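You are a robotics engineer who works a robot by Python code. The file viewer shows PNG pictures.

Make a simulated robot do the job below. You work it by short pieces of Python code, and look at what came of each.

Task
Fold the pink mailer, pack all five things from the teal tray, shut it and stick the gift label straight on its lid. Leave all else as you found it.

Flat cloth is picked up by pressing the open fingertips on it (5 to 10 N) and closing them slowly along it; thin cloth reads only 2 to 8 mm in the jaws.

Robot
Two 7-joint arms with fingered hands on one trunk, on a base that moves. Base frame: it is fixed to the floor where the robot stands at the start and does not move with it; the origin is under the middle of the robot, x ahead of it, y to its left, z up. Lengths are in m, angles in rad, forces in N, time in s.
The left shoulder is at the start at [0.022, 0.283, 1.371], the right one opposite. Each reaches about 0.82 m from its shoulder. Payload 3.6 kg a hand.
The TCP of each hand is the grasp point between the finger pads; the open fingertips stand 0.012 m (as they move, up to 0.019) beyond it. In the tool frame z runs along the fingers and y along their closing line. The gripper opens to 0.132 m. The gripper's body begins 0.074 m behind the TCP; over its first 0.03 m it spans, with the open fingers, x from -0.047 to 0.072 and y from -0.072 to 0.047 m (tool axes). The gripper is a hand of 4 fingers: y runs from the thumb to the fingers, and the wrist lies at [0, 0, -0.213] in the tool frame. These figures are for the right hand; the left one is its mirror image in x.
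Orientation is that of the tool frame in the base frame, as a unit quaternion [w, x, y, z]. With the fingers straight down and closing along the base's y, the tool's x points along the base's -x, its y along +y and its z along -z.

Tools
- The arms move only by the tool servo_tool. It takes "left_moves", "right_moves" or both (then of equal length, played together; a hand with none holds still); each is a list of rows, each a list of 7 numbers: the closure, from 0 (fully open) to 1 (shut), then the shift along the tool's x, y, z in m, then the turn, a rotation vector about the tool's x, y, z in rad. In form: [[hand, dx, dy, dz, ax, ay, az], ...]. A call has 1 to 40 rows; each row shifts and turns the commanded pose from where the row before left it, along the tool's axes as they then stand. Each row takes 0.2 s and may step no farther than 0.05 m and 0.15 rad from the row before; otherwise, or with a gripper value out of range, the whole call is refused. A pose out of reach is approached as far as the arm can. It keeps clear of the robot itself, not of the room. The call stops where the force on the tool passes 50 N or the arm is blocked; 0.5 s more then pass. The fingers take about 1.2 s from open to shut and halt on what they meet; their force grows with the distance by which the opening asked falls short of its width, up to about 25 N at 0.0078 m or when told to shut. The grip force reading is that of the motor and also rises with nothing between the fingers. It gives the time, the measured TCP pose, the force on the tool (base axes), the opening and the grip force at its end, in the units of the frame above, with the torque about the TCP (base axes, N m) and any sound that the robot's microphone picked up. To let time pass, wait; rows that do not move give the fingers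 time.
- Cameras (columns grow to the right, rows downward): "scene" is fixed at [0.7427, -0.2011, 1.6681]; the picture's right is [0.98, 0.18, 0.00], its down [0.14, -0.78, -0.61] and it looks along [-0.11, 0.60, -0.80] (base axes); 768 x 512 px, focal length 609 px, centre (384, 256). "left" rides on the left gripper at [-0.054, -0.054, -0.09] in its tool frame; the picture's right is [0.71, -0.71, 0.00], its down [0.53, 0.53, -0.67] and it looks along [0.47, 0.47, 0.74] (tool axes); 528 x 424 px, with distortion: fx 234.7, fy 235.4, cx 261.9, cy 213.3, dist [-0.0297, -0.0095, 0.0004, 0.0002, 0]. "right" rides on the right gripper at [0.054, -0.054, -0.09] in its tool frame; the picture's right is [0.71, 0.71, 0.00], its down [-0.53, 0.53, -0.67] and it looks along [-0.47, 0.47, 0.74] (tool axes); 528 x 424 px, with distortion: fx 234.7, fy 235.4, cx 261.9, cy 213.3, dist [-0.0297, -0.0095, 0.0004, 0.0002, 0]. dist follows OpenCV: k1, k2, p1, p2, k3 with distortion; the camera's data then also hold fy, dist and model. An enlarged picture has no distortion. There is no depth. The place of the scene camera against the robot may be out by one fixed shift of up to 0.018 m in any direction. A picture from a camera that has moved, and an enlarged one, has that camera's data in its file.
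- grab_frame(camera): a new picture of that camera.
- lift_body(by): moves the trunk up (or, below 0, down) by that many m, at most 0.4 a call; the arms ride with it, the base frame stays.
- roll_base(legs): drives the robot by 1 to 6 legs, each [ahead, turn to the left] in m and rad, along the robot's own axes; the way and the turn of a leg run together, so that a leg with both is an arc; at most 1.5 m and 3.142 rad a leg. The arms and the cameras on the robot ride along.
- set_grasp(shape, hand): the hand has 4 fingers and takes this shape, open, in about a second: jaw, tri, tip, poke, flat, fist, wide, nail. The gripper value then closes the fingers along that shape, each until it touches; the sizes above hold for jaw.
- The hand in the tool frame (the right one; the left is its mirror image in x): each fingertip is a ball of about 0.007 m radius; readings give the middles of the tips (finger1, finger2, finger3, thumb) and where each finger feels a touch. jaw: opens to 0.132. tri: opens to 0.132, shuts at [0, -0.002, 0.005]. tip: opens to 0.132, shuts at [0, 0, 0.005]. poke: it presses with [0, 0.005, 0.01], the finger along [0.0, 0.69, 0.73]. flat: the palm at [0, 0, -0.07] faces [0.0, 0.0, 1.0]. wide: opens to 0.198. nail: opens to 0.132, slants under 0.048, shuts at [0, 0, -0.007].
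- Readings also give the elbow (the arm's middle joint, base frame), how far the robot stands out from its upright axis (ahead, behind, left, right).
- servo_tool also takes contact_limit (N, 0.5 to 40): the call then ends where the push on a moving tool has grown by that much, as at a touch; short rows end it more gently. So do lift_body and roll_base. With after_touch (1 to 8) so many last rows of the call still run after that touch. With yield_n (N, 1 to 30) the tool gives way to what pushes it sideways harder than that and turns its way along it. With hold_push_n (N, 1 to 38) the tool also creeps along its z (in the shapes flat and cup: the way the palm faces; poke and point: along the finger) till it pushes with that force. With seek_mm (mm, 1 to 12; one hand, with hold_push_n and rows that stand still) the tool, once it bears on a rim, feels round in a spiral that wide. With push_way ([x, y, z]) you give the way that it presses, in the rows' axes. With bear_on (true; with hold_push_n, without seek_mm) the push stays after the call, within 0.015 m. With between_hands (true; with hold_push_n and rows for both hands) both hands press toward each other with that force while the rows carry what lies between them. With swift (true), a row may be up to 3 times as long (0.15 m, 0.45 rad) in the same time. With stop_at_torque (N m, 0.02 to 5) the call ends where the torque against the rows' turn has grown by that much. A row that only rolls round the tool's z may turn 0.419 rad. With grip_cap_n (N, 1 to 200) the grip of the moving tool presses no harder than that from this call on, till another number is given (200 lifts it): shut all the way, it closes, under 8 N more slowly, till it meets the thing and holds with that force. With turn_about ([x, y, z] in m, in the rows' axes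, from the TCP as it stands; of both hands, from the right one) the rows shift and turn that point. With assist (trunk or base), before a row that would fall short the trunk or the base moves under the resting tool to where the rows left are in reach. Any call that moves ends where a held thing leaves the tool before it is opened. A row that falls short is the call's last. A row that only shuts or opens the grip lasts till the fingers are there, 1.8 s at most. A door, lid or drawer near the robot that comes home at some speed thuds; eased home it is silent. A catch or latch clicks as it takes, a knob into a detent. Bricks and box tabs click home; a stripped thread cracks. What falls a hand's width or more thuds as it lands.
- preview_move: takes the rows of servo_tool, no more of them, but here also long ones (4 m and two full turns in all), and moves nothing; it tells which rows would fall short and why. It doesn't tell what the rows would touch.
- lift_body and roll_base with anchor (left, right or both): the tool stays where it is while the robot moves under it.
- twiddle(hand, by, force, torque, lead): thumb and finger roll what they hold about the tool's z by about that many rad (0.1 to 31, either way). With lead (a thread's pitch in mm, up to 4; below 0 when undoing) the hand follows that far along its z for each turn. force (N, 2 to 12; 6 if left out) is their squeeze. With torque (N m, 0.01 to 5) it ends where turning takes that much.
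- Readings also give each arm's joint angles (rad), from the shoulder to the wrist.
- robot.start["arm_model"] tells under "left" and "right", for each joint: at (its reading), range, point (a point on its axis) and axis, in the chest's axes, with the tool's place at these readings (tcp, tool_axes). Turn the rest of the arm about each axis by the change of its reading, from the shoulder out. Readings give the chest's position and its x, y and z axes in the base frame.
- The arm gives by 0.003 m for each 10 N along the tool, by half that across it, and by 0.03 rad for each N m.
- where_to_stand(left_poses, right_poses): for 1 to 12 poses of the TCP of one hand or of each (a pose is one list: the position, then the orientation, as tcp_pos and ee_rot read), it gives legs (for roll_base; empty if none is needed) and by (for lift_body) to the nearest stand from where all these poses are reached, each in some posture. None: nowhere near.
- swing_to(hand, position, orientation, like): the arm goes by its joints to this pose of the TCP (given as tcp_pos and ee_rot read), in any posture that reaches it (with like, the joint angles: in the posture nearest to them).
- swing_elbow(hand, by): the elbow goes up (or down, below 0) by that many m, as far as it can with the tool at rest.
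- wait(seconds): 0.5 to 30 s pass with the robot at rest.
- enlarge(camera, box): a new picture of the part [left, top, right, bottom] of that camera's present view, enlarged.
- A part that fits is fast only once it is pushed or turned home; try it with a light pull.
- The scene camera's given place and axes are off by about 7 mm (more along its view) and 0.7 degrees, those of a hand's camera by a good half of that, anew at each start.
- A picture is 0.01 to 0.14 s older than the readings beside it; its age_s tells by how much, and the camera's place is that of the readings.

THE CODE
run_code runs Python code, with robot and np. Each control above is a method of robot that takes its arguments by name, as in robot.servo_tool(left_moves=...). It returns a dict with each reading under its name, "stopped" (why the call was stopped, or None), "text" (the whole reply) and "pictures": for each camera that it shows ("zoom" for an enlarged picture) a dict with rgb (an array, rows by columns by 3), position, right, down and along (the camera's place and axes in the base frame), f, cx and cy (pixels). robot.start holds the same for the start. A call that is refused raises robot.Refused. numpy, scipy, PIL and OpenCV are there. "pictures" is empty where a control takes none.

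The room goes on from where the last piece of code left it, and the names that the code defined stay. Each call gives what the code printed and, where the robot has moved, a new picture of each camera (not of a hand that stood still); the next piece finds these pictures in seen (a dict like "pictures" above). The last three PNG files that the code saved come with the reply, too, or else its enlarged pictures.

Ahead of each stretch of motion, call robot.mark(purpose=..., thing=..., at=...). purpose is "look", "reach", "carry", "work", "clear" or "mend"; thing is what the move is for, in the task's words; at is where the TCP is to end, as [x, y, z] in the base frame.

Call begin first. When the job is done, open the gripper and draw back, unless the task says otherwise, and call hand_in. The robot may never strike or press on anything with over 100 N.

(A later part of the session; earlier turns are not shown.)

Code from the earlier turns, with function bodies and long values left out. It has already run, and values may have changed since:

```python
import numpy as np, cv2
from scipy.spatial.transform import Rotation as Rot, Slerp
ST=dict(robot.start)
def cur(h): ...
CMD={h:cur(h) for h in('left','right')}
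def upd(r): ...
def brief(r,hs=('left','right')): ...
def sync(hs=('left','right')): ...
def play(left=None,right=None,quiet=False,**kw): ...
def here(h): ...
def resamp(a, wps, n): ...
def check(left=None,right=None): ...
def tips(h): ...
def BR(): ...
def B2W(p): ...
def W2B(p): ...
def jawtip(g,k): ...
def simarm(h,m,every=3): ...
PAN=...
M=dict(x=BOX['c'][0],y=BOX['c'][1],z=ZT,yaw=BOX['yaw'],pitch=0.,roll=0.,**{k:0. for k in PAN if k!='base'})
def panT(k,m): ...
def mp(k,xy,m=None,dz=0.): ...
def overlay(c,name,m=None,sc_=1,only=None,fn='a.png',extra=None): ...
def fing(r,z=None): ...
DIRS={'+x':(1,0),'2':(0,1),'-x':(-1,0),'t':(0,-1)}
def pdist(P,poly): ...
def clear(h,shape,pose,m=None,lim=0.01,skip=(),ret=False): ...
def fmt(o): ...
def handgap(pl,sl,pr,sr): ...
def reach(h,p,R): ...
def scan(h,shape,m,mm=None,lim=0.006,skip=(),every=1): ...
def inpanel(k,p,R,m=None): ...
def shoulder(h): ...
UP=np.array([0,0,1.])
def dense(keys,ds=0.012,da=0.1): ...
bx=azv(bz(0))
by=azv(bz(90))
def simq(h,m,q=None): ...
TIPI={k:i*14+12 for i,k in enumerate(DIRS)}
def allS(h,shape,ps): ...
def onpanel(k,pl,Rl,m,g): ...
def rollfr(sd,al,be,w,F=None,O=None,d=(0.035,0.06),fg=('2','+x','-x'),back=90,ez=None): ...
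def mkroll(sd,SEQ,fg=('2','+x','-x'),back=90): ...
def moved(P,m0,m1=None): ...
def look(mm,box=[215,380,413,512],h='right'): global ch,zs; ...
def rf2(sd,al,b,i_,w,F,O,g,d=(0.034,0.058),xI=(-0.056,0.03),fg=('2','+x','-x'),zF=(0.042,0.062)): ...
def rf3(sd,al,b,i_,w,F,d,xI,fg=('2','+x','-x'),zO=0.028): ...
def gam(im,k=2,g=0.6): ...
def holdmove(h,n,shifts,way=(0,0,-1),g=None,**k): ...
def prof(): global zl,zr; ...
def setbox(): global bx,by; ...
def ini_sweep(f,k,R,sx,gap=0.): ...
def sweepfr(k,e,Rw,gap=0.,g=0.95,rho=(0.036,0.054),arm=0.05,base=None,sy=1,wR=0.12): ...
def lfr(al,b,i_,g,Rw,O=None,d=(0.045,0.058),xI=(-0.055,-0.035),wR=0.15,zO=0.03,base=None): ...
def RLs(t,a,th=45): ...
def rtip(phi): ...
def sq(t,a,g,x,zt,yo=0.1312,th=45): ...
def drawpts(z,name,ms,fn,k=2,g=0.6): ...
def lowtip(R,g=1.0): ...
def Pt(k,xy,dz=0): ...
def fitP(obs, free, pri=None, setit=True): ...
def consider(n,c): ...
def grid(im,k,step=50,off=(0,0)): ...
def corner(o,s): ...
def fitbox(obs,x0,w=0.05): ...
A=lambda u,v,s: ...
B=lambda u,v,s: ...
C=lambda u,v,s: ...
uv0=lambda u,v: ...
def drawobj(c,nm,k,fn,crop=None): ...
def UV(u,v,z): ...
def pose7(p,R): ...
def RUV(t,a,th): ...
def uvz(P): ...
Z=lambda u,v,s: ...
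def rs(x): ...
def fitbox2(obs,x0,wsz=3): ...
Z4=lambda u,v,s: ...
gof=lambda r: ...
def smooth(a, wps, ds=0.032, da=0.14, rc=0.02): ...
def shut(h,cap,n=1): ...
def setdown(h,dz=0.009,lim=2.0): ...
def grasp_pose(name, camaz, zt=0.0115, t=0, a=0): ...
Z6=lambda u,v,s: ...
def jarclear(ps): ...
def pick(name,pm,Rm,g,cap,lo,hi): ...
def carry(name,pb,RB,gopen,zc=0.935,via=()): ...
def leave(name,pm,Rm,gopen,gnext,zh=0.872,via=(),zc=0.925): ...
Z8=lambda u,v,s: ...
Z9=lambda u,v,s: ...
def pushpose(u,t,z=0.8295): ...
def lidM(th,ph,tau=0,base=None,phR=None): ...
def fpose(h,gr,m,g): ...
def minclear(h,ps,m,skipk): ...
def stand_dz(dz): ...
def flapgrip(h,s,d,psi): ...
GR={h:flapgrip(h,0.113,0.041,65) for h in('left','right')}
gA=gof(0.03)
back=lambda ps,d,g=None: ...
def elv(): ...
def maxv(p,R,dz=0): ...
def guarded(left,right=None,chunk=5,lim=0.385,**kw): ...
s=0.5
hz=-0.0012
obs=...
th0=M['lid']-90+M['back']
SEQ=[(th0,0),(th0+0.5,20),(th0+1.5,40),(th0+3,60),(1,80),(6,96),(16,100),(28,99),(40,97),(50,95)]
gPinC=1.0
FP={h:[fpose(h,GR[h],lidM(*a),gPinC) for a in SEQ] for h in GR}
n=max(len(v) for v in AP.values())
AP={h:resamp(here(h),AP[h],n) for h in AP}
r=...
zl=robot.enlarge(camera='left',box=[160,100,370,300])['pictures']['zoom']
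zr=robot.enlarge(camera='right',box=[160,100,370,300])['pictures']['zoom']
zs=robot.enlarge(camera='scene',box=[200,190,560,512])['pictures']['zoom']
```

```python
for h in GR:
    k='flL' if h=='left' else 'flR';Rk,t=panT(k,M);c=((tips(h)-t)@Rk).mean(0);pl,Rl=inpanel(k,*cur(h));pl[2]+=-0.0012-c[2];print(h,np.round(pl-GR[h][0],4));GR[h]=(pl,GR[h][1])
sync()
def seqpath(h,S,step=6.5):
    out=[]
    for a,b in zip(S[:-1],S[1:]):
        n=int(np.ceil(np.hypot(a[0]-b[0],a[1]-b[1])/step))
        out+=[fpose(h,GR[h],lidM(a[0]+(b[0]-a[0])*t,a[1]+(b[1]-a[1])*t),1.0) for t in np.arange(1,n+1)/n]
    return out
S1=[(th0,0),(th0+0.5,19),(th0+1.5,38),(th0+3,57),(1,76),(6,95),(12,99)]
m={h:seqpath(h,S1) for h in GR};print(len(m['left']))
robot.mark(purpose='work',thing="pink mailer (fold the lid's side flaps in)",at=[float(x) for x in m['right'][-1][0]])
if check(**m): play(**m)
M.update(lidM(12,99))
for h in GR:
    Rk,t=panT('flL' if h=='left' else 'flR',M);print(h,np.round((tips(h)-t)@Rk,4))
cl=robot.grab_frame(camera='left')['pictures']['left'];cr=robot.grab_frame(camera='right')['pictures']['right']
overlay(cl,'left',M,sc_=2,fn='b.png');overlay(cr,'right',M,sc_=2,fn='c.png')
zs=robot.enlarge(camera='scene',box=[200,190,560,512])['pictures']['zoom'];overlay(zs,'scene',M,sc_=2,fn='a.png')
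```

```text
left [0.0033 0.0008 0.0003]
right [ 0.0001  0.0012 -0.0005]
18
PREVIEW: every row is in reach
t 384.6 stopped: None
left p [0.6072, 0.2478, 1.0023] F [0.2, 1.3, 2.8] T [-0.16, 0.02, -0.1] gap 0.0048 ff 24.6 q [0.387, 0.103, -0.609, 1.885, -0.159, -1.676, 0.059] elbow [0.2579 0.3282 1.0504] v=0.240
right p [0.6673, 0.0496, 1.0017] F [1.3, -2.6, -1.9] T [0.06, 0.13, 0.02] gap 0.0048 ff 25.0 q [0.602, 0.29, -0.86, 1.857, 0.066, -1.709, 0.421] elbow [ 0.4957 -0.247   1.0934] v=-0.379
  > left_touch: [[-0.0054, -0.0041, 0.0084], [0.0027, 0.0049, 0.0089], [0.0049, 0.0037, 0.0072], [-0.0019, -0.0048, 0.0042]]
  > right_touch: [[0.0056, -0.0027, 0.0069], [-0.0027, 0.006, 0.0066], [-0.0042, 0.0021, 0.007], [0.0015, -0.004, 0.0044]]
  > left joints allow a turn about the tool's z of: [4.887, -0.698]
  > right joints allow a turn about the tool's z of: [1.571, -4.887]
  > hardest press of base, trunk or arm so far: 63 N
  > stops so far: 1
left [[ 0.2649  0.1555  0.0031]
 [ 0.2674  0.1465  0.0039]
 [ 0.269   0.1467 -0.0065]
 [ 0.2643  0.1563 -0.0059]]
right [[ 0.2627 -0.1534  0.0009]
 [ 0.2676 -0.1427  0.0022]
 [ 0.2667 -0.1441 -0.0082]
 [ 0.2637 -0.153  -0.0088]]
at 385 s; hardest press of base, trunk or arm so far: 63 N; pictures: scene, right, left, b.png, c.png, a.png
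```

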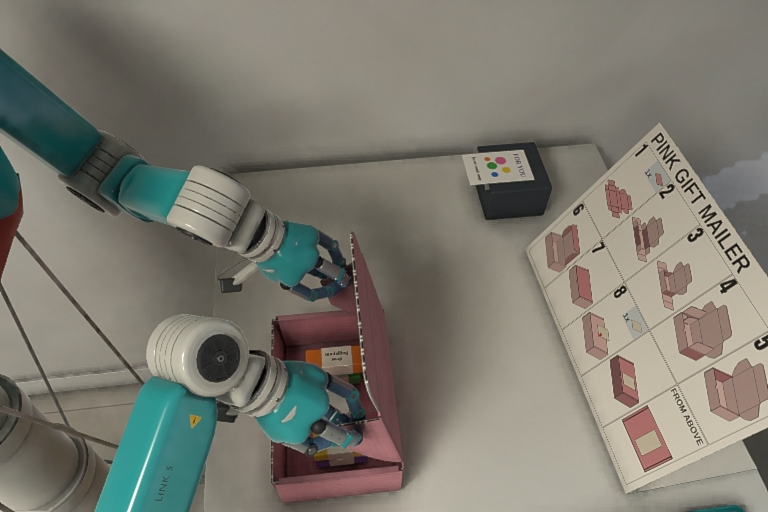

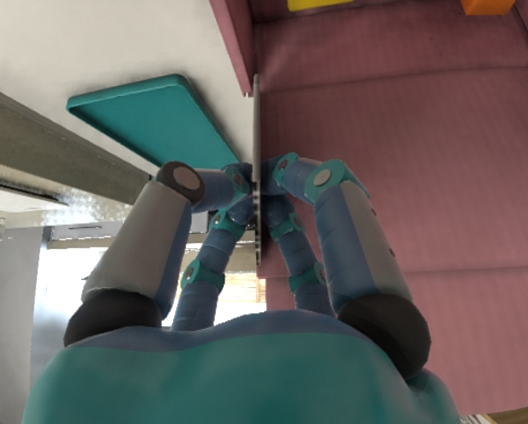

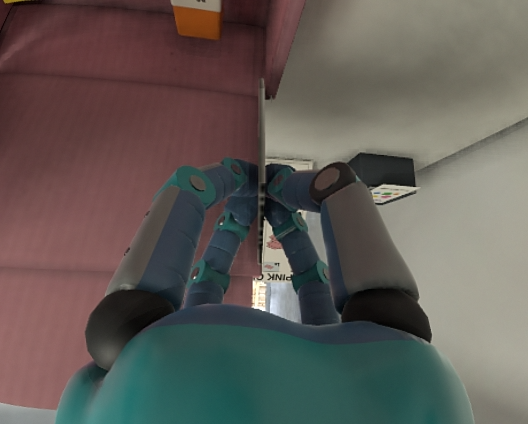

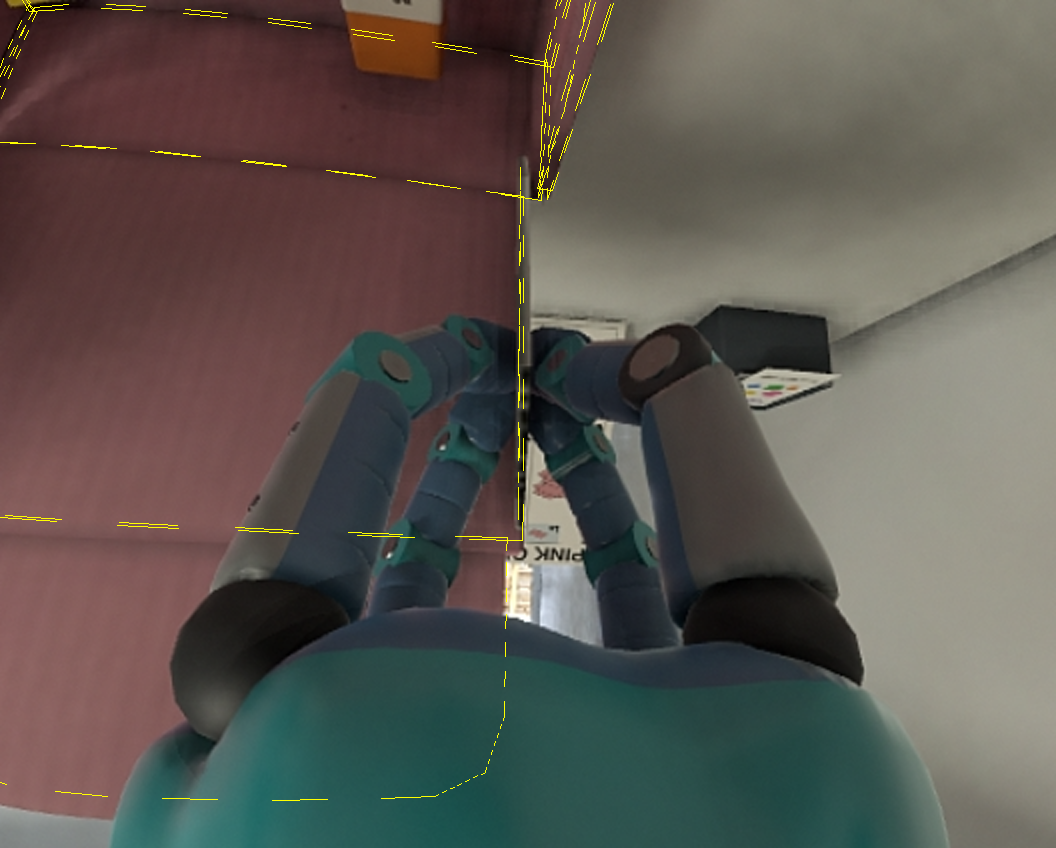

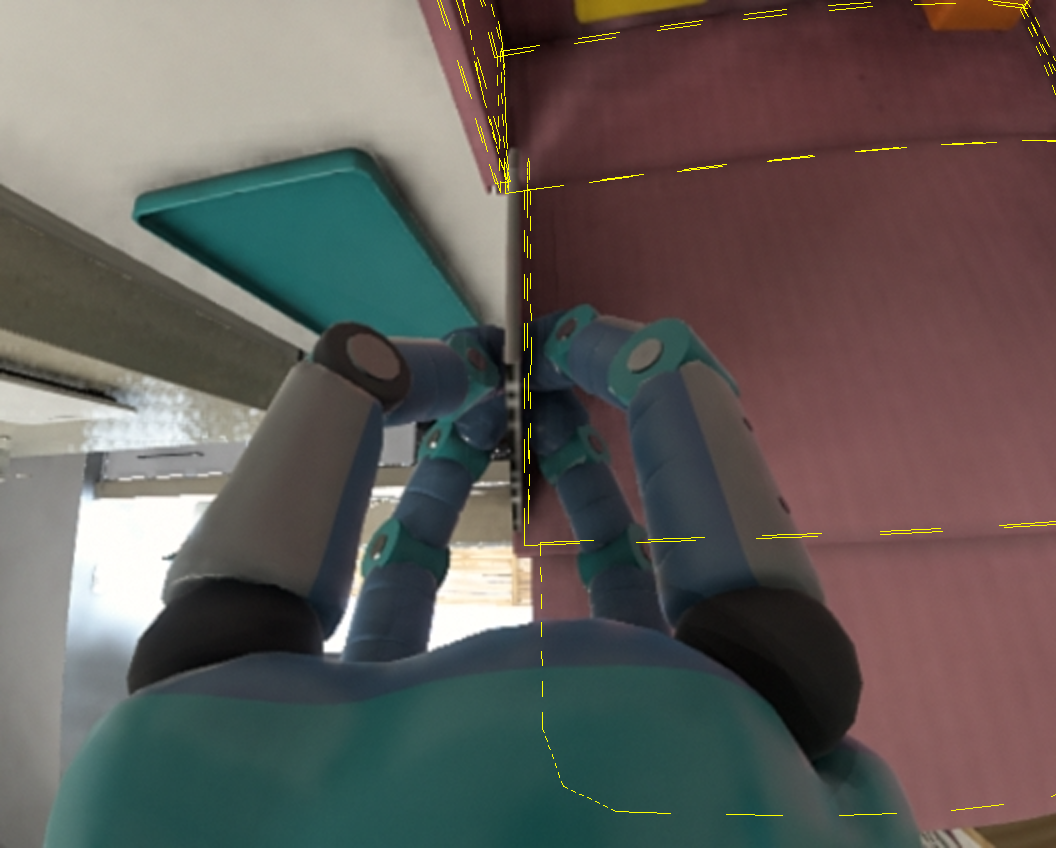

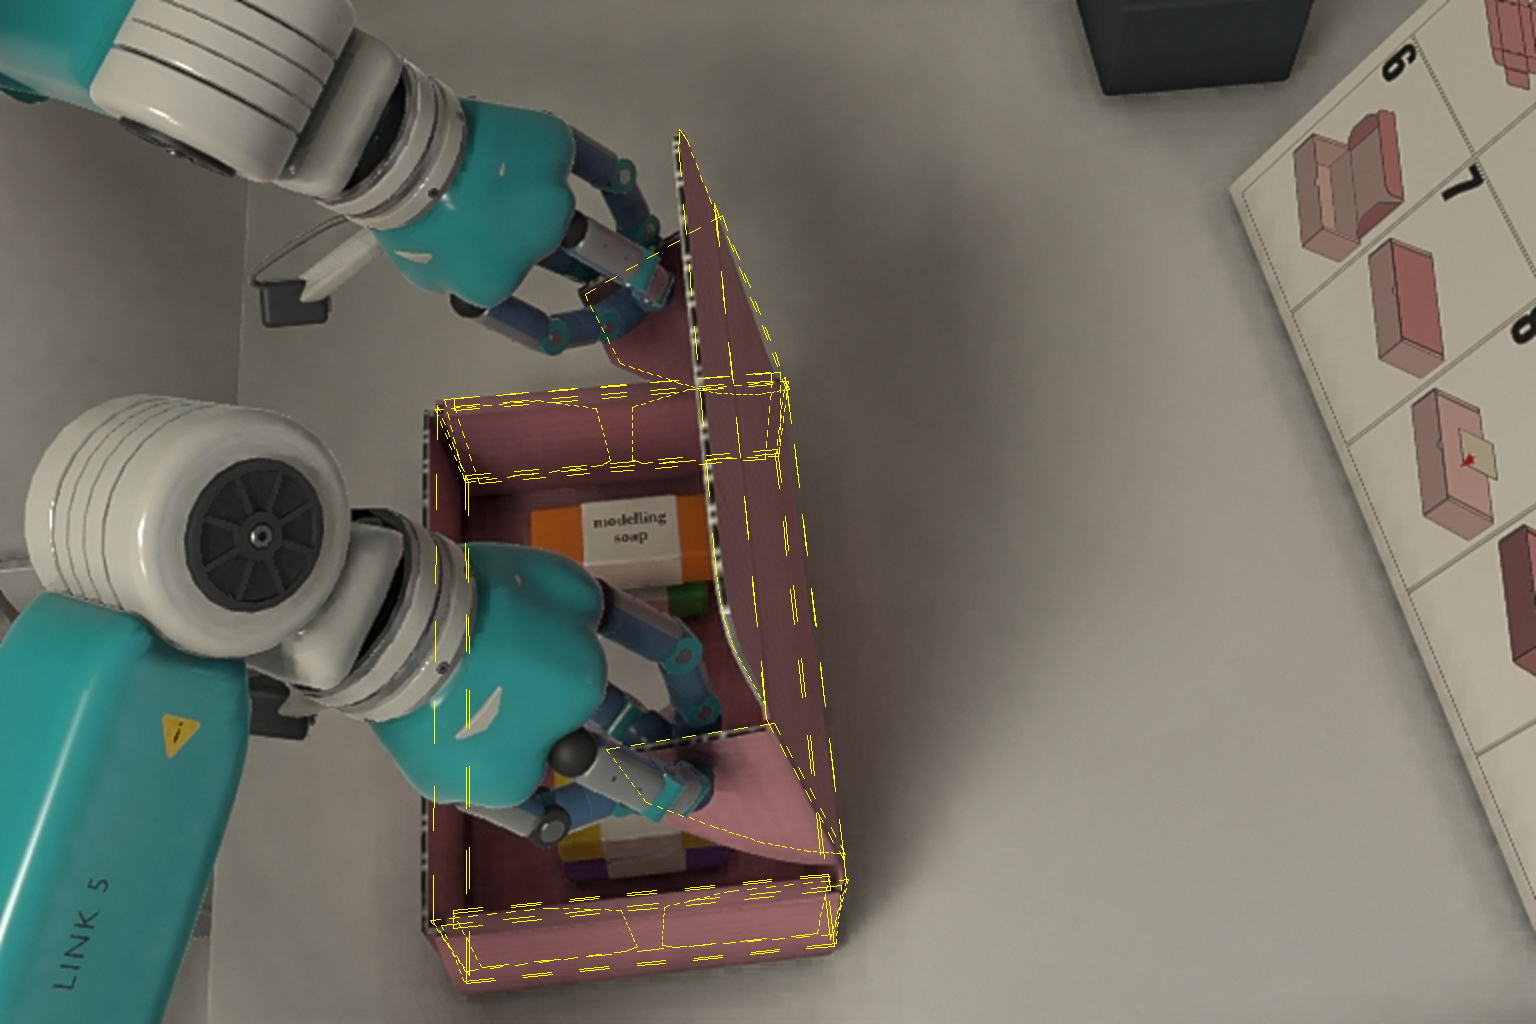

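```python
obs=[(zs,'scene',427*s,410*s,'front',(-0.1485,0.117),hz),(zs,'scene',425*s,931*s,'front',(-0.1485,-0.117),hz),(zs,'scene',463*s,990*s,'oR',(-0.0775,-0.1202),-0.0024),(zs,'scene',835*s,947*s,'oR',(0.0775,-0.1202),-0.0024),(zs,'scene',446*s,939*s,'oR',(-0.0775,-0.1934),-0.0024),(zs,'scene',438*s,403*s,'oL',(-0.0775,0.1934),hz),
(cl,'left',550*s,194*s,'oL',(0.0775,0.1934),-0.0024),(cr,'right',488*s,192*s,'oR',(0.0775,-0.1934),-0.0024),(cl,'left',525*s,158*s,'flL',(0.2155,0.1735),hz),(cr,'right',514*s,150*s,'flR',(0.2155,-0.1735),hz),(cl,'left',508*s,548*s,'lid',(0.2972,0.104),0),(cr,'right',533*s,556*s,'lid',(0.2972,-0.104),0)]
fitP(obs,['x','y','yaw','lid','flL','flR'])
thn=M['lid']-90+M['back'];print('theta',thn)
for h in GR:
    k='flL' if h=='left' else 'flR';pl,Rl=inpanel(k,*CMD[h]);print(h,np.round(pl-GR[h][0],4),np.degrees(Rot.from_matrix(Rl@GR[h][1].T).as_rotvec()).round(1));GR[h]=(pl,Rl)
phL,phR=M['flL'],M['flR']
def seq2(h,ths):
    return [fpose(h,GR[h],lidM(t,phL-3*max(t-30,0)/20,phR=phR-3*max(t-30,0)/20),1.0) for t in ths]
ths=np.linspace(thn,50,10)[1:];m={h:seq2(h,ths) for h in GR}
robot.mark(purpose='work',thing="pink mailer (lower the lid, side flaps going inside)",at=[float(x) for x in m['right'][-1][0]])
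if check(**m): play(**m)
M.update(lidM(50,phL-3,phR=phR-3))
cl=robot.grab_frame(camera='left')['pictures']['left'];cr=robot.grab_frame(camera='right')['pictures']['right']
overlay(cl,'left',M,sc_=2,fn='b.png');overlay(cr,'right',M,sc_=2,fn='c.png')
zs=robot.enlarge(camera='scene',box=[150,230,480,512])['pictures']['zoom'];overlay(zs,'scene',M,sc_=2,fn='a.png')
```

```text
{'x': 0.6215, 'y': 0.1439, 'yaw': 16.7, 'lid': 17.1, 'flL': 98.1, 'flR': 98.6} res mm [ 0.3  0.3  1.  -0.9 -0.3  1.4 -0.1  2.1 -2.9 -0.4 -0.4 -0.4  0.6  0.4  1.8  0.   0.  -0.3  0.   1.  -0.8 -4.   0.2 -5. ]
theta 13.632069502260975
left [ 0.0005 -0.0065  0.    ] [ 0.4 -0.1 -1.6]
right [0.0009 0.004  0.0025] [-1.  -0.4  1.6]
PREVIEW: every row is in reach
t 387.0 stopped: None
left p [0.5553, 0.2326, 0.9416] F [-1.3, 3.2, 3.4] T [-0.1, -0.02, -0.06] gap 0.0049 ff 25.4 q [0.051, 0.271, -0.962, 1.794, -1.035, -1.07, 0.672] elbow [0.1379 0.3516 1.0253] v=0.297
right p [0.6176, 0.0326, 0.9424] F [1.2, -2.0, -3.5] T [0.06, 0.0, 0.06] gap 0.0048 ff 24.9 q [0.367, 0.379, -1.295, 1.772, -0.843, -1.4, 0.904] elbow [ 0.4312 -0.3012  1.0554] v=-0.412
  > left_touch: [[-0.0049, -0.0034, 0.0069], [0.0021, 0.0054, 0.0072], [0.0053, 0.0031, 0.0071], [-0.0021, -0.0047, 0.0042]]
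  > right_touch: [[0.0061, -0.0033, 0.0077], [-0.0036, 0.0056, 0.0085], [-0.0039, 0.0015, 0.0064], [0.0009, -0.0027, 0.0044]]
  > left joints allow a turn about the tool's z of: [5.236, -2.618]
  > right joints allow a turn about the tool's z of: [2.618, -5.236]
  > hardest press of base, trunk or arm so far: 63 N
  > stops so far: 1
at 387 s; hardest press of base, trunk or arm so far: 63 N; pictures: scene, right, left, b.png, c.png, a.png
```

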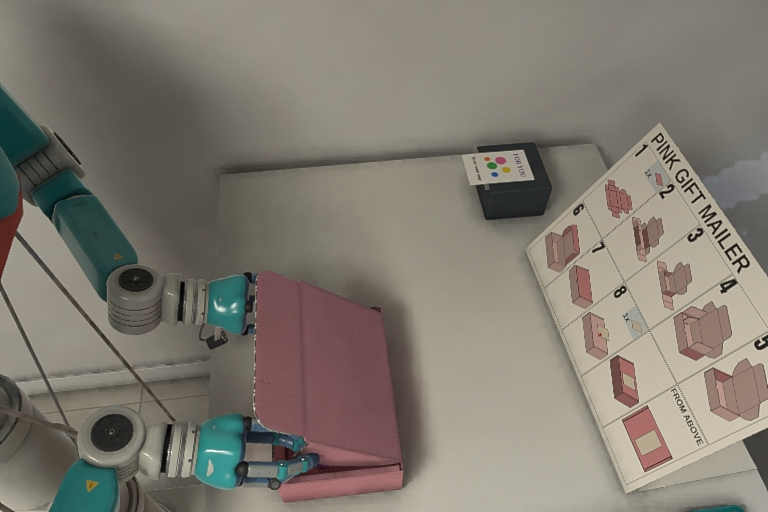

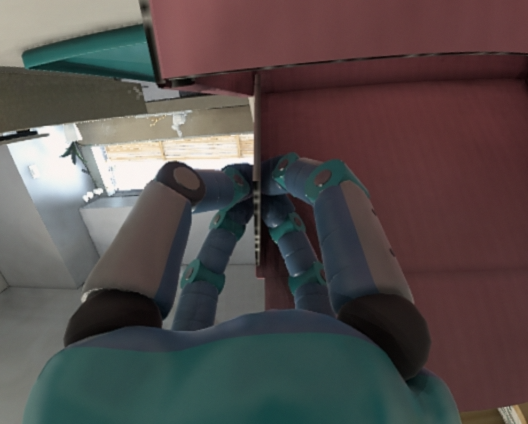

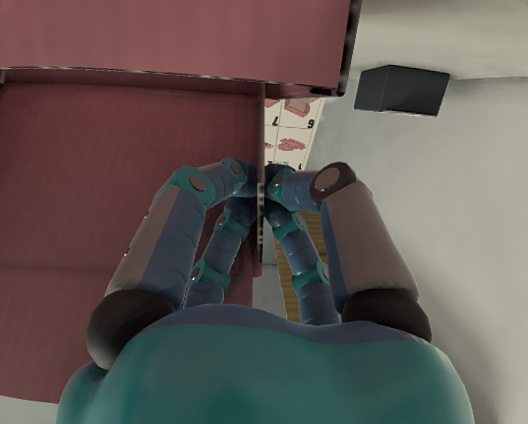

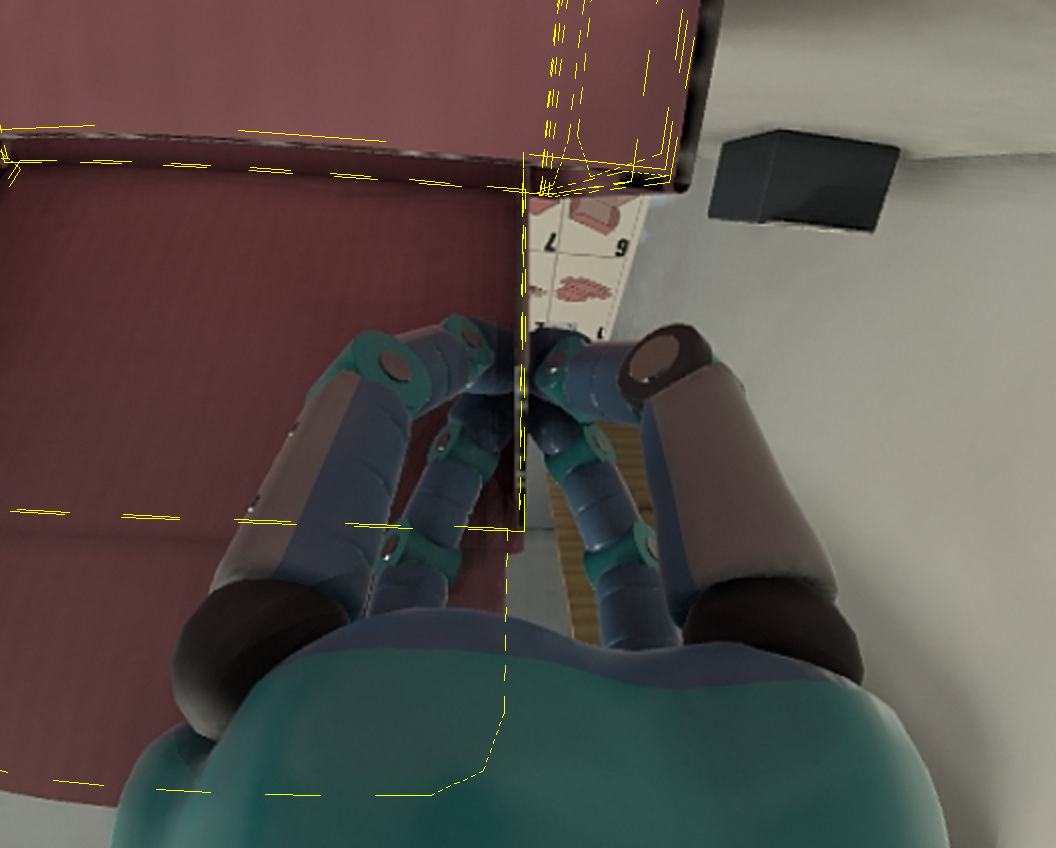

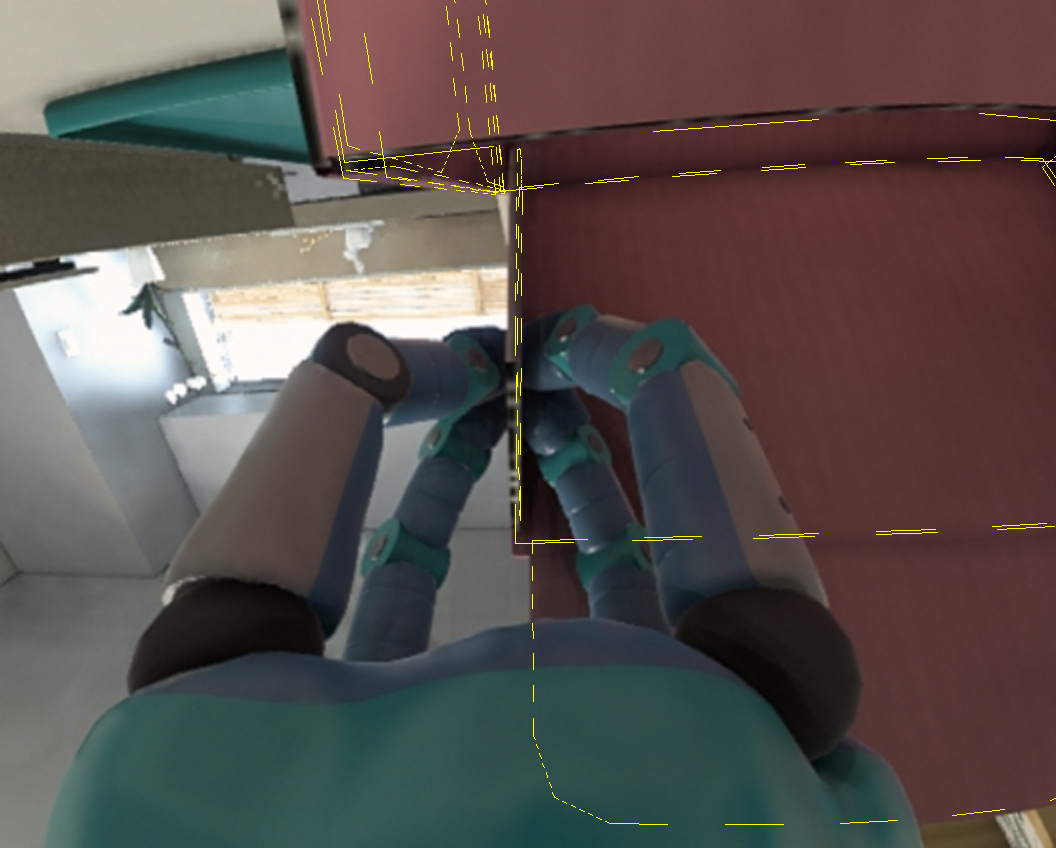

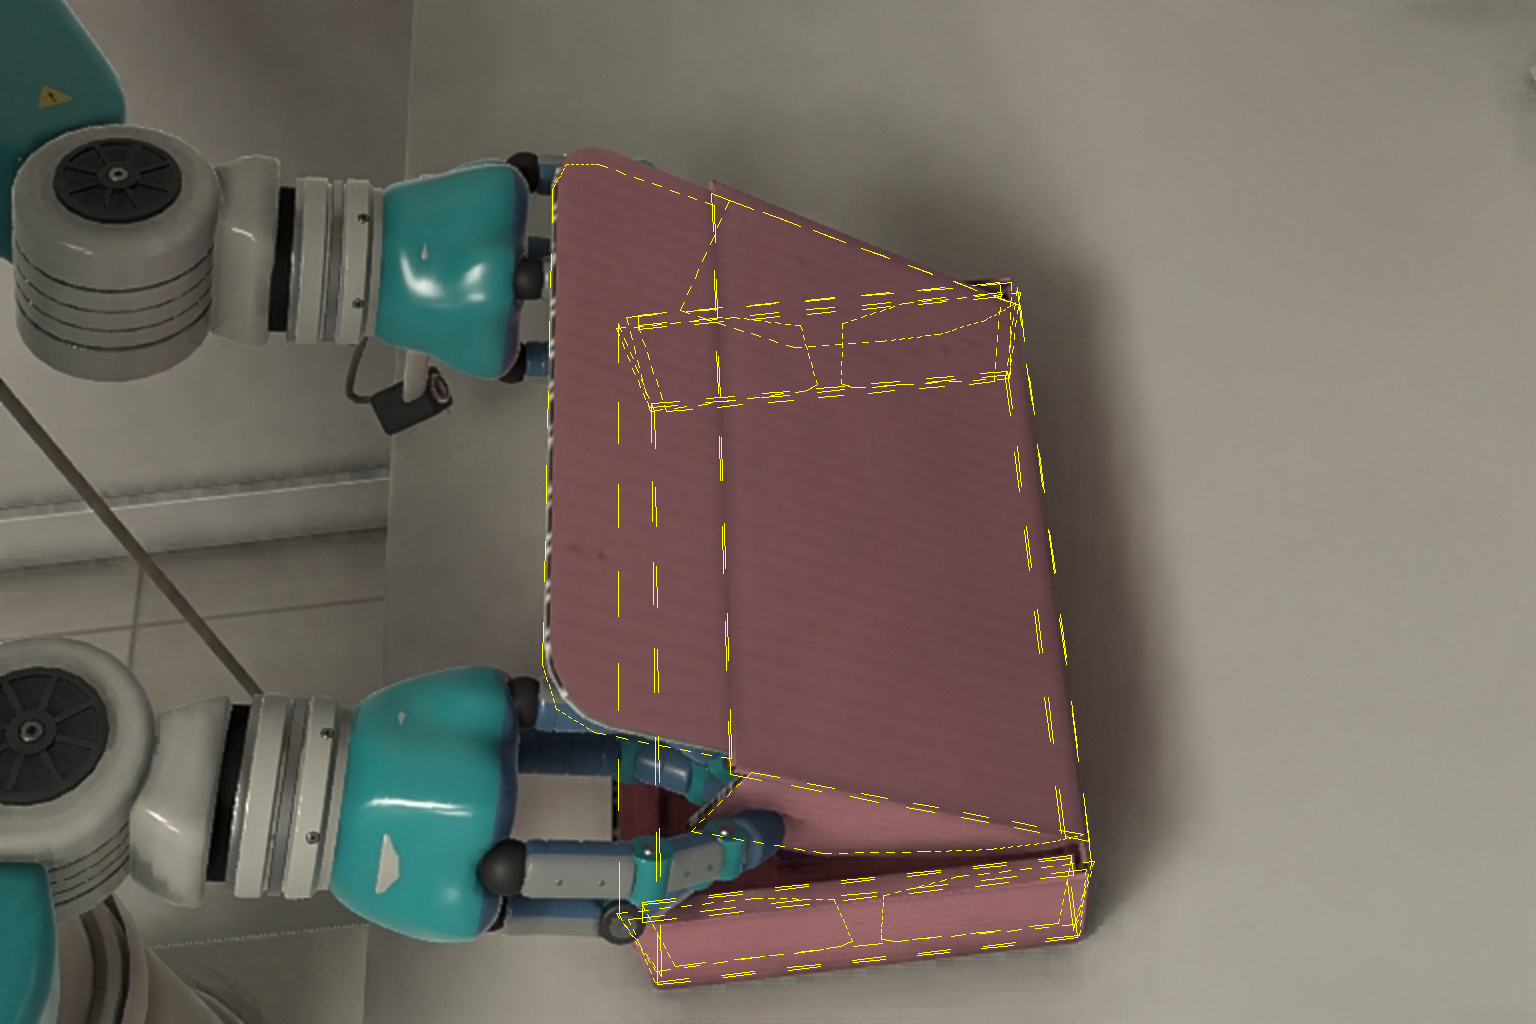

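```python
obs=[(zs,'scene',658*s,989*s,'oR',(-0.0775,-0.1202),-0.0024),(zs,'scene',1082*s,938*s,'oR',(0.0775,-0.1202),-0.0024),(zs,'scene',1089*s,876*s,'oR',(0.0775,-0.1934),-0.0024),(zs,'scene',1010*s,278*s,'oL',(0.0775,0.1934),hz),
(zs,'scene',712*s,182*s,'lid',(0.2972,0.1105),-0.0024),(zs,'scene',733*s,768*s,'lid',(0.2972,-0.1105),-0.0024),
(cl,'left',688*s,180*s,'front',(-0.1485,0.118),hz),(cr,'right',316*s,162*s,'front',(-0.1485,-0.118),hz),(cl,'left',508*s,550*s,'lid',(0.2972,0.104),0),(cr,'right',531*s,556*s,'lid',(0.2972,-0.104),0),(zs,'scene',690*s,826*s,'flR',(0.27,-0.1735),hz)]
fitP(obs,['x','y','yaw','lid','flR','front','back'],pri={'back':(87,1.0),'front':(85.5,1.0)})
thn=M['lid']-90+M['back'];print('theta',thn)
overlay(zs,'scene',M,sc_=2,fn='a.png')
for th in(thn,51,53):
    m=lidM(th,89);print(th,[np.round(W2B(mp('flL',q,m)),4) for q in((0.2155,0.1735),(0.27,0.1735))])
for r_ in(0.05,0.06,0.073): print(r_,np.round(fing(r_),4).tolist())
print(DIRS,TIPI)
```

```text
{'x': 0.6212, 'y': 0.1441, 'yaw': 17.1, 'lid': 48.2, 'flR': 96.9, 'front': 84.4, 'back': 89.7} res mm [-0.5  0.2 -0.2  0.4 -0.3 -1.  -1.1  0.2 -0.  -0.4  1.   0.9 -1.1 -2.1  1.3 -0.3 -0.5 -2.5  0.7 -1.5 -2.8 -0.1]
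theta 47.84561046015717
47.84561046015717 [array([-0.0159,  0.1089,  0.068 ]), array([-0.0563,  0.1089,  0.1046])]
51 [array([-0.0156,  0.1089,  0.0629]), array([-0.058 ,  0.1089,  0.0972])]
53 [array([-0.0153,  0.1089,  0.0597]), array([-0.0588,  0.1089,  0.0925])]
0.05 [[0.037, -0.072], [0.059, -0.0395], [0.058, -0.011], [0.051, 0.0045]]
0.06 [[0.037, -0.072], [0.0606, -0.0408], [0.0635, -0.0118], [0.061, 0.0045]]
0.073 [[0.037, -0.072], [0.059, -0.04], [0.069, -0.013], [0.074, 0.0045]]
{'+x': (1, 0), '2': (0, 1), '-x': (-1, 0), 't': (0, -1)} {'+x': 12, '2': 26, '-x': 40, 't': 54}
at 387 s; hardest press of base, trunk or arm so far: 63 N; pictures: a.png
```

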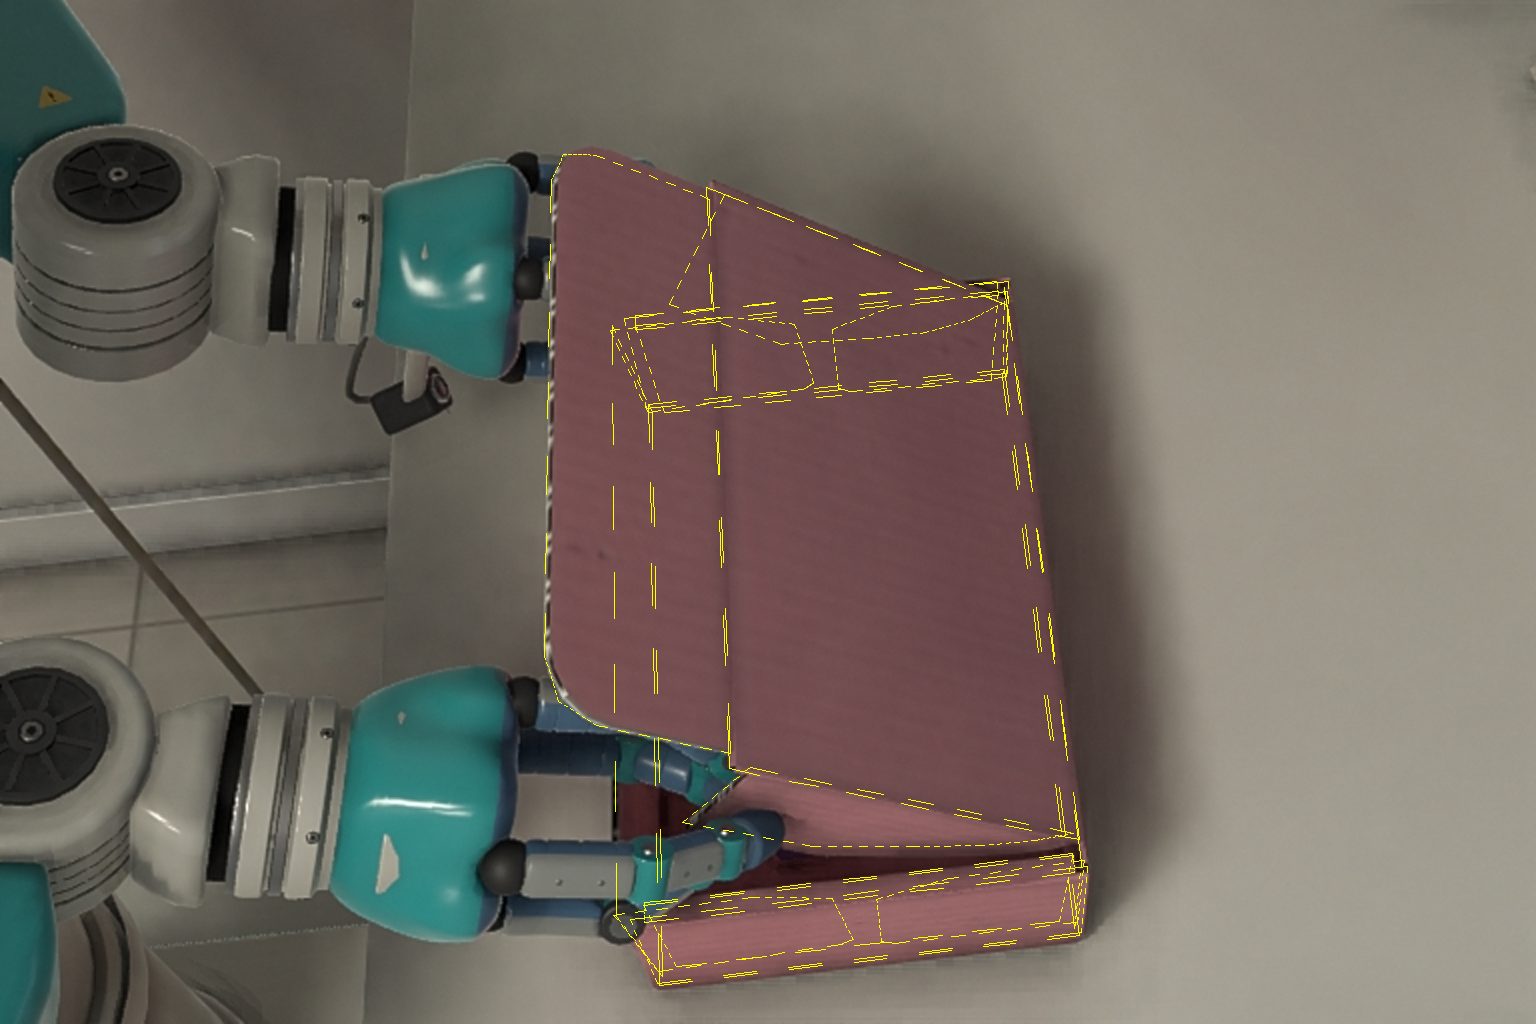

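```python
M.update(back=89.0,lid=49.6);thn=M['lid']-90+M['back']
DL=0.0015   # the lid is a little longer than modelled
def sweepR(th,tau,t,d,r=0.049,y=0.0,pen=0.0):
    m=lidM(th,89,tau);A_=mp('tuck',(0.2972+d+DL*np.cos(np.radians(tau)),y),m,-0.0024-0.006+pen-DL*np.sin(np.radians(tau)));R=RLs(t,0,-135);g=gof(r)
    return (A_-R@(jawtip(g,'t')+jawtip(g,'+x'))/2,R,g),m
for tau,t,d in((0,4,0.048),(20,6,0.048),(40,8,0.047),(60,9,0.046),(80,9,0.044),(95,8,0.043),(106,7,0.042)):
    ps,m=sweepR(50,tau,t,d);print(tau,np.round(W2B(ps[0]),3),fmt(clear('right','jaw',ps,m,0.008)),reach('right',ps[0],ps[1]))
def supR(a,e,lead,roll=0):
    z=np.array([np.cos(np.radians(e))*np.cos(np.radians(a)),np.cos(np.radians(e))*np.sin(np.radians(a)),-np.sin(np.radians(e))])
    f=np.cross(z,[0,0,1.]);f/=np.linalg.norm(f);f=f if f[0]<0 else -f;f=Rot.from_rotvec(z*np.radians(roll)).apply(f)
    dt=np.array(list(DIRS[lead])+[0.]);return BR()@np.c_[f,np.cross(z,f),z]@np.c_[dt,np.cross([0,0,1.],dt),[0,0,1.]].T
def pangap(ps,m,ks,fg):
    W,Rr,N=allS('left','jaw',ps);sel=np.array([n in(fg+'_d',fg+'_m') for n in N]);o=1
    for k in ks:
        R,t=panT(k,m);o=min(o,(pdist((W[sel]-t)@R,PAN[k][3])-Rr[sel]).min())
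    return o
def support(a,e,r,lead,roll=0,yt=0.102,th=50):
    R=supR(a,e,lead,roll);g=gof(r);m=lidM(th,89);tip=np.array([-0.05,yt,0.09])
    for i in range(25):
        tip[2]-=0.8*pangap((B2W(tip)-R@jawtip(g,lead),R,g),m,('bL','iL','oL'),lead)
        tip[0]+=0.8*pangap((B2W(tip)-R@jawtip(g,lead),R,g),m,('flL',),lead)
    return (B2W(tip)-R@jawtip(g,lead),R,g),tip
print('cam now',np.round(BR().T@cur('left')[1]@np.array([-1,-1,0])/2**.5,2))
for a,e,r in((-60,12,0.06),(-65,12,0.065),(-55,15,0.055),(-60,20,0.06),(-68,10,0.07)):
  for lead in('t','-x'):
    ps,tip=support(a,e,r,lead);o={}
    for tau in(0,50,106):
        for k,v in clear('left','jaw',ps,lidM(50,89,tau),0.012,skip=[(lead+'_'+j,k) for j in'dm' for k in('bL','iL','oL','flL','feL')]).items(): o[k]=min(o.get(k,1),v)
    w=ps[0]-0.213*ps[1][:,2]
    print(a,e,r,lead,np.round(tip,4),'rot from now %.0f'%np.degrees(Rot.from_matrix(ps[1]@cur('left')[1].T).magnitude()),fmt(o),'wrist',uvz(w),'d %.3f'%np.linalg.norm(w-shoulder('left')),maxv(ps[0],ps[1]))
```

```text
0 [-0.035  0.     0.211] +x_d/tuck:-2 t_d/tuck:-2 q[ 0.88  0.02 -0.74  1.5   0.63 -1.97  0.32] e0.0000 elbow z1.145 v-0.279
20 [-0.046  0.     0.199] +x_d/tuck:-2 t_d/tuck:-2 q[ 0.81  0.01 -0.75  1.56  0.54 -1.98  0.32] e0.0000 elbow z1.128 v-0.280
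40 [-0.051  0.     0.184] +x_d/tuck:-1 t_d/tuck:-1 q[ 0.73 -0.03 -0.74  1.58  0.41 -1.97  0.26] e0.0001 elbow z1.110 v-0.275
60 [-0.049  0.     0.169] t_d/tuck:-0 +x_d/tuck:-0 2_d/lid:8 -x_d/lid:8 q[ 0.71 -0.02 -0.77  1.57  0.4  -1.92  0.26] e0.0000 elbow z1.105 v-0.279
80 [-0.042  0.     0.155] t_d/tuck:0 +x_d/tuck:0 2_d/lid:2 -x_d/lid:2 q[ 0.72 -0.01 -0.78  1.52  0.41 -1.86  0.26] e0.0000 elbow z1.107 v-0.281
95 [-0.034  0.     0.146] 2_d/lid:-0 -x_d/lid:-0 t_d/tuck:0 +x_d/tuck:0 q[ 0.74 -0.01 -0.78  1.46  0.43 -1.82  0.25] e0.0001 elbow z1.111 v-0.281
106 [-0.027  0.     0.141] 2_d/lid:-0 -x_d/lid:-0 t_d/tuck:0 +x_d/tuck:0 q[ 0.76 -0.01 -0.78  1.4   0.46 -1.8   0.23] e0.0002 elbow z1.115 v-0.279
cam now [-0.28 -0.09 -0.96]
-60 12 0.06 t [-0.0417  0.102   0.0784] rot from now 123 -x_d/lid:8 -x_d/flL:8 wrist [0.538  0.2755 0.9453] d 0.513 0.424
-60 12 0.06 -x [-0.0417  0.102   0.0784] rot from now 64 2_d/lid:8 2_d/flL:8 wrist [0.538  0.2755 0.9453] d 0.513 0.424
-65 12 0.065 t [-0.0439  0.102   0.0788] rot from now 124 +x_d/table:8 -x_d/flL:11 -x_d/lid:11 wrist [0.5591 0.2817 0.9457] d 0.527 0.416
-65 12 0.065 -x [-0.0439  0.102   0.0788] rot from now 68 t_d/table:8 2_d/flL:11 2_d/lid:11 wrist [0.5591 0.2817 0.9457] d 0.527 0.416
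-55 15 0.055 t [-0.0383  0.102   0.0769] rot from now 122 -x_d/lid:5 -x_d/flL:5 wrist [0.5204 0.2648 0.9548] d 0.494 0.433
-55 15 0.055 -x [-0.0383  0.102   0.0769] rot from now 59 2_d/lid:5 2_d/flL:5 wrist [0.5204 0.2648 0.9548] d 0.494 0.433
-60 20 0.06 t [-0.0411  0.102   0.0768] rot from now 119 -x_d/lid:4 -x_d/flL:4 wrist [0.5428 0.2683 0.9728] d 0.495 0.433
-60 20 0.06 -x [-0.0411  0.102   0.0768] rot from now 61 2_d/lid:4 2_d/flL:4 wrist [0.5428 0.2683 0.9728] d 0.495 0.433
-68 10 0.07 t [-0.0457  0.102   0.0793] rot from now 125 +x_d/table:4 +x_d/oL:11 wrist [0.573  0.2864 0.9387] d 0.542 0.406
-68 10 0.07 -x [-0.0457  0.102   0.0793] rot from now 71 t_d/table:4 t_d/oL:11 wrist [0.573  0.2864 0.9387] d 0.542 0.406
at 387 s; hardest press of base, trunk or arm so far: 63 N; pictures: none, as the robot has not moved
```

```python
M['flR']=90
pR0,RR0,_=here('right');ax=RR0[:,2];gW=gof(0.022)
S0,_m=sweepR(thn,0,5,0.048,y=-0.012)
w1=(pR0-ax*0.042,RR0,gW);w2=(w1[0]-by*0.078+UP*0.004,RR0,gW)
w3=(B2W([-0.07,-0.18,0.225]),RLs(40,10,-135),gof(0.035));w4=(B2W([-0.035,-0.09,0.245]),RLs(14,35,-135),S0[2]);w5=(S0[0]+UP*0.014+bx*0.008,S0[1],S0[2])
mR=[(pR0,RR0,gW)]*2+smooth((pR0,RR0,gW),[w1,w2,w3,w4,w5,S0],0.03,0.14,rc=0.018)
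print(len(mR));scan('right','jaw',mR[2:],M,0.007)
Lp=(cur('left')[0],cur('left')[1],0.97);print(min(handgap(Lp,'jaw',ps,'jaw')[0] for ps in mR))
SW=[(0,5,0.048),(20,6,0.048),(40,8,0.047),(60,9,0.046),(80,9,0.044),(95,8,0.043),(106,7,0.042)]
sw=[sweepR(50,*a,y=-0.012)[0] for a in SW]
simarm('right',mR+dense(sw),3);check(right=mR+dense(sw))
```

```text
18
0 t_d/flR:-1 -x_d/flR:2
10 +x_d/tuck:7
15 +x_d/tuck:-2 t_d/tuck:-2
0.054
0 [ 0.37  0.36 -1.3   1.75 -0.85 -1.39  0.92] e0.0001 elbow u0.327 v-0.408 z1.054
3 [ 0.31  0.41 -1.34  1.88 -0.9  -1.47  0.88] e0.0000 elbow u0.306 v-0.425 z1.051
6 [ 0.31  0.68 -1.25  2.17 -0.65 -1.42  0.8 ] e0.0001 elbow u0.306 v-0.499 z1.088
9 [ 0.5   0.78 -1.    2.4   0.13 -1.57  0.56] e0.0000 elbow u0.361 v-0.519 z1.135
12 [ 0.77  0.56 -0.83  2.13  0.74 -1.76  0.49] e0.0001 elbow u0.441 v-0.449 z1.157
15 [ 0.98  0.28 -0.87  1.69  0.89 -1.85  0.47] e0.0000 elbow u0.485 v-0.349 z1.180
18 [ 0.98  0.19 -0.95  1.58  0.86 -1.83  0.5 ] e0.0000 elbow u0.482 v-0.319 z1.174
21 [ 0.94  0.2  -1.    1.63  0.79 -1.79  0.53] e0.0000 elbow u0.474 v-0.325 z1.161
24 [ 0.91  0.2  -1.03  1.59  0.75 -1.73  0.52] e0.0001 elbow u0.469 v-0.326 z1.154
27 [ 0.92  0.17 -1.03  1.45  0.77 -1.66  0.44] e0.0000 elbow u0.469 v-0.318 z1.155
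PREVIEW: every row is in reach
at 387 s; hardest press of base, trunk or arm so far: 63 N; pictures: scene
```

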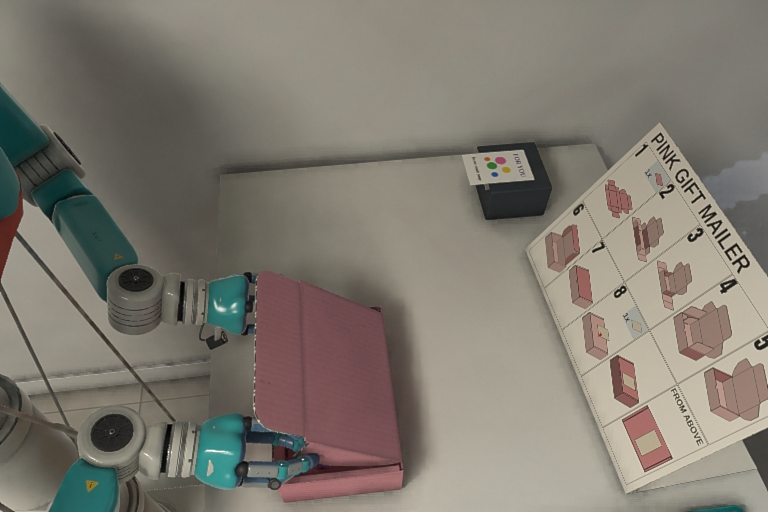

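```python
robot.mark(purpose='reach',thing="pink mailer (the lid's tuck flap)",at=[float(x) for x in S0[0]])
play(right=mR)
cl=robot.grab_frame(camera='left')['pictures']['left'];cr=robot.grab_frame(camera='right')['pictures']['right']
overlay(cl,'left',M,sc_=2,fn='b.png');overlay(cr,'right',M,sc_=2,fn='c.png')
zs=robot.enlarge(camera='scene',box=[150,230,480,512])['pictures']['zoom'];overlay(zs,'scene',M,sc_=2,fn='a.png')
```

```text
t 392.7 stopped: None
left p [0.5546, 0.235, 0.939] F [-2.6, 0.4, 1.7] T [0.02, -0.06, -0.06] gap 0.0048 ff 24.7 q [0.049, 0.272, -0.963, 1.791, -1.031, -1.068, 0.67] elbow [0.138  0.3504 1.0246] v=0.296
right p [0.5951, 0.1216, 1.0403] F [0.2, 0.7, 1.6] T [-0.05, 0.04, 0.02] gap 0.0842 ff 0.1 q [1.086, 0.243, -1.009, 1.571, 0.988, -1.775, 0.543] elbow [ 0.5749 -0.1679  1.2044] v=-0.326
  > left_touch: [[-0.0052, -0.0026, 0.0067], [0.0017, 0.0048, 0.009], [0.005, 0.0029, 0.0073], [-0.0019, -0.0049, 0.0035]]
  > right_touch: [-, -, -, [0.0044, -0.0528, 0.0119]]
  > right joints allow a turn about the tool's z of: [2.618, -3.665]
  > hardest press of base, trunk or arm so far: 63 N
  > stops so far: 1
at 393 s; hardest press of base, trunk or arm so far: 63 N; pictures: scene, right, b.png, c.png, a.png
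```

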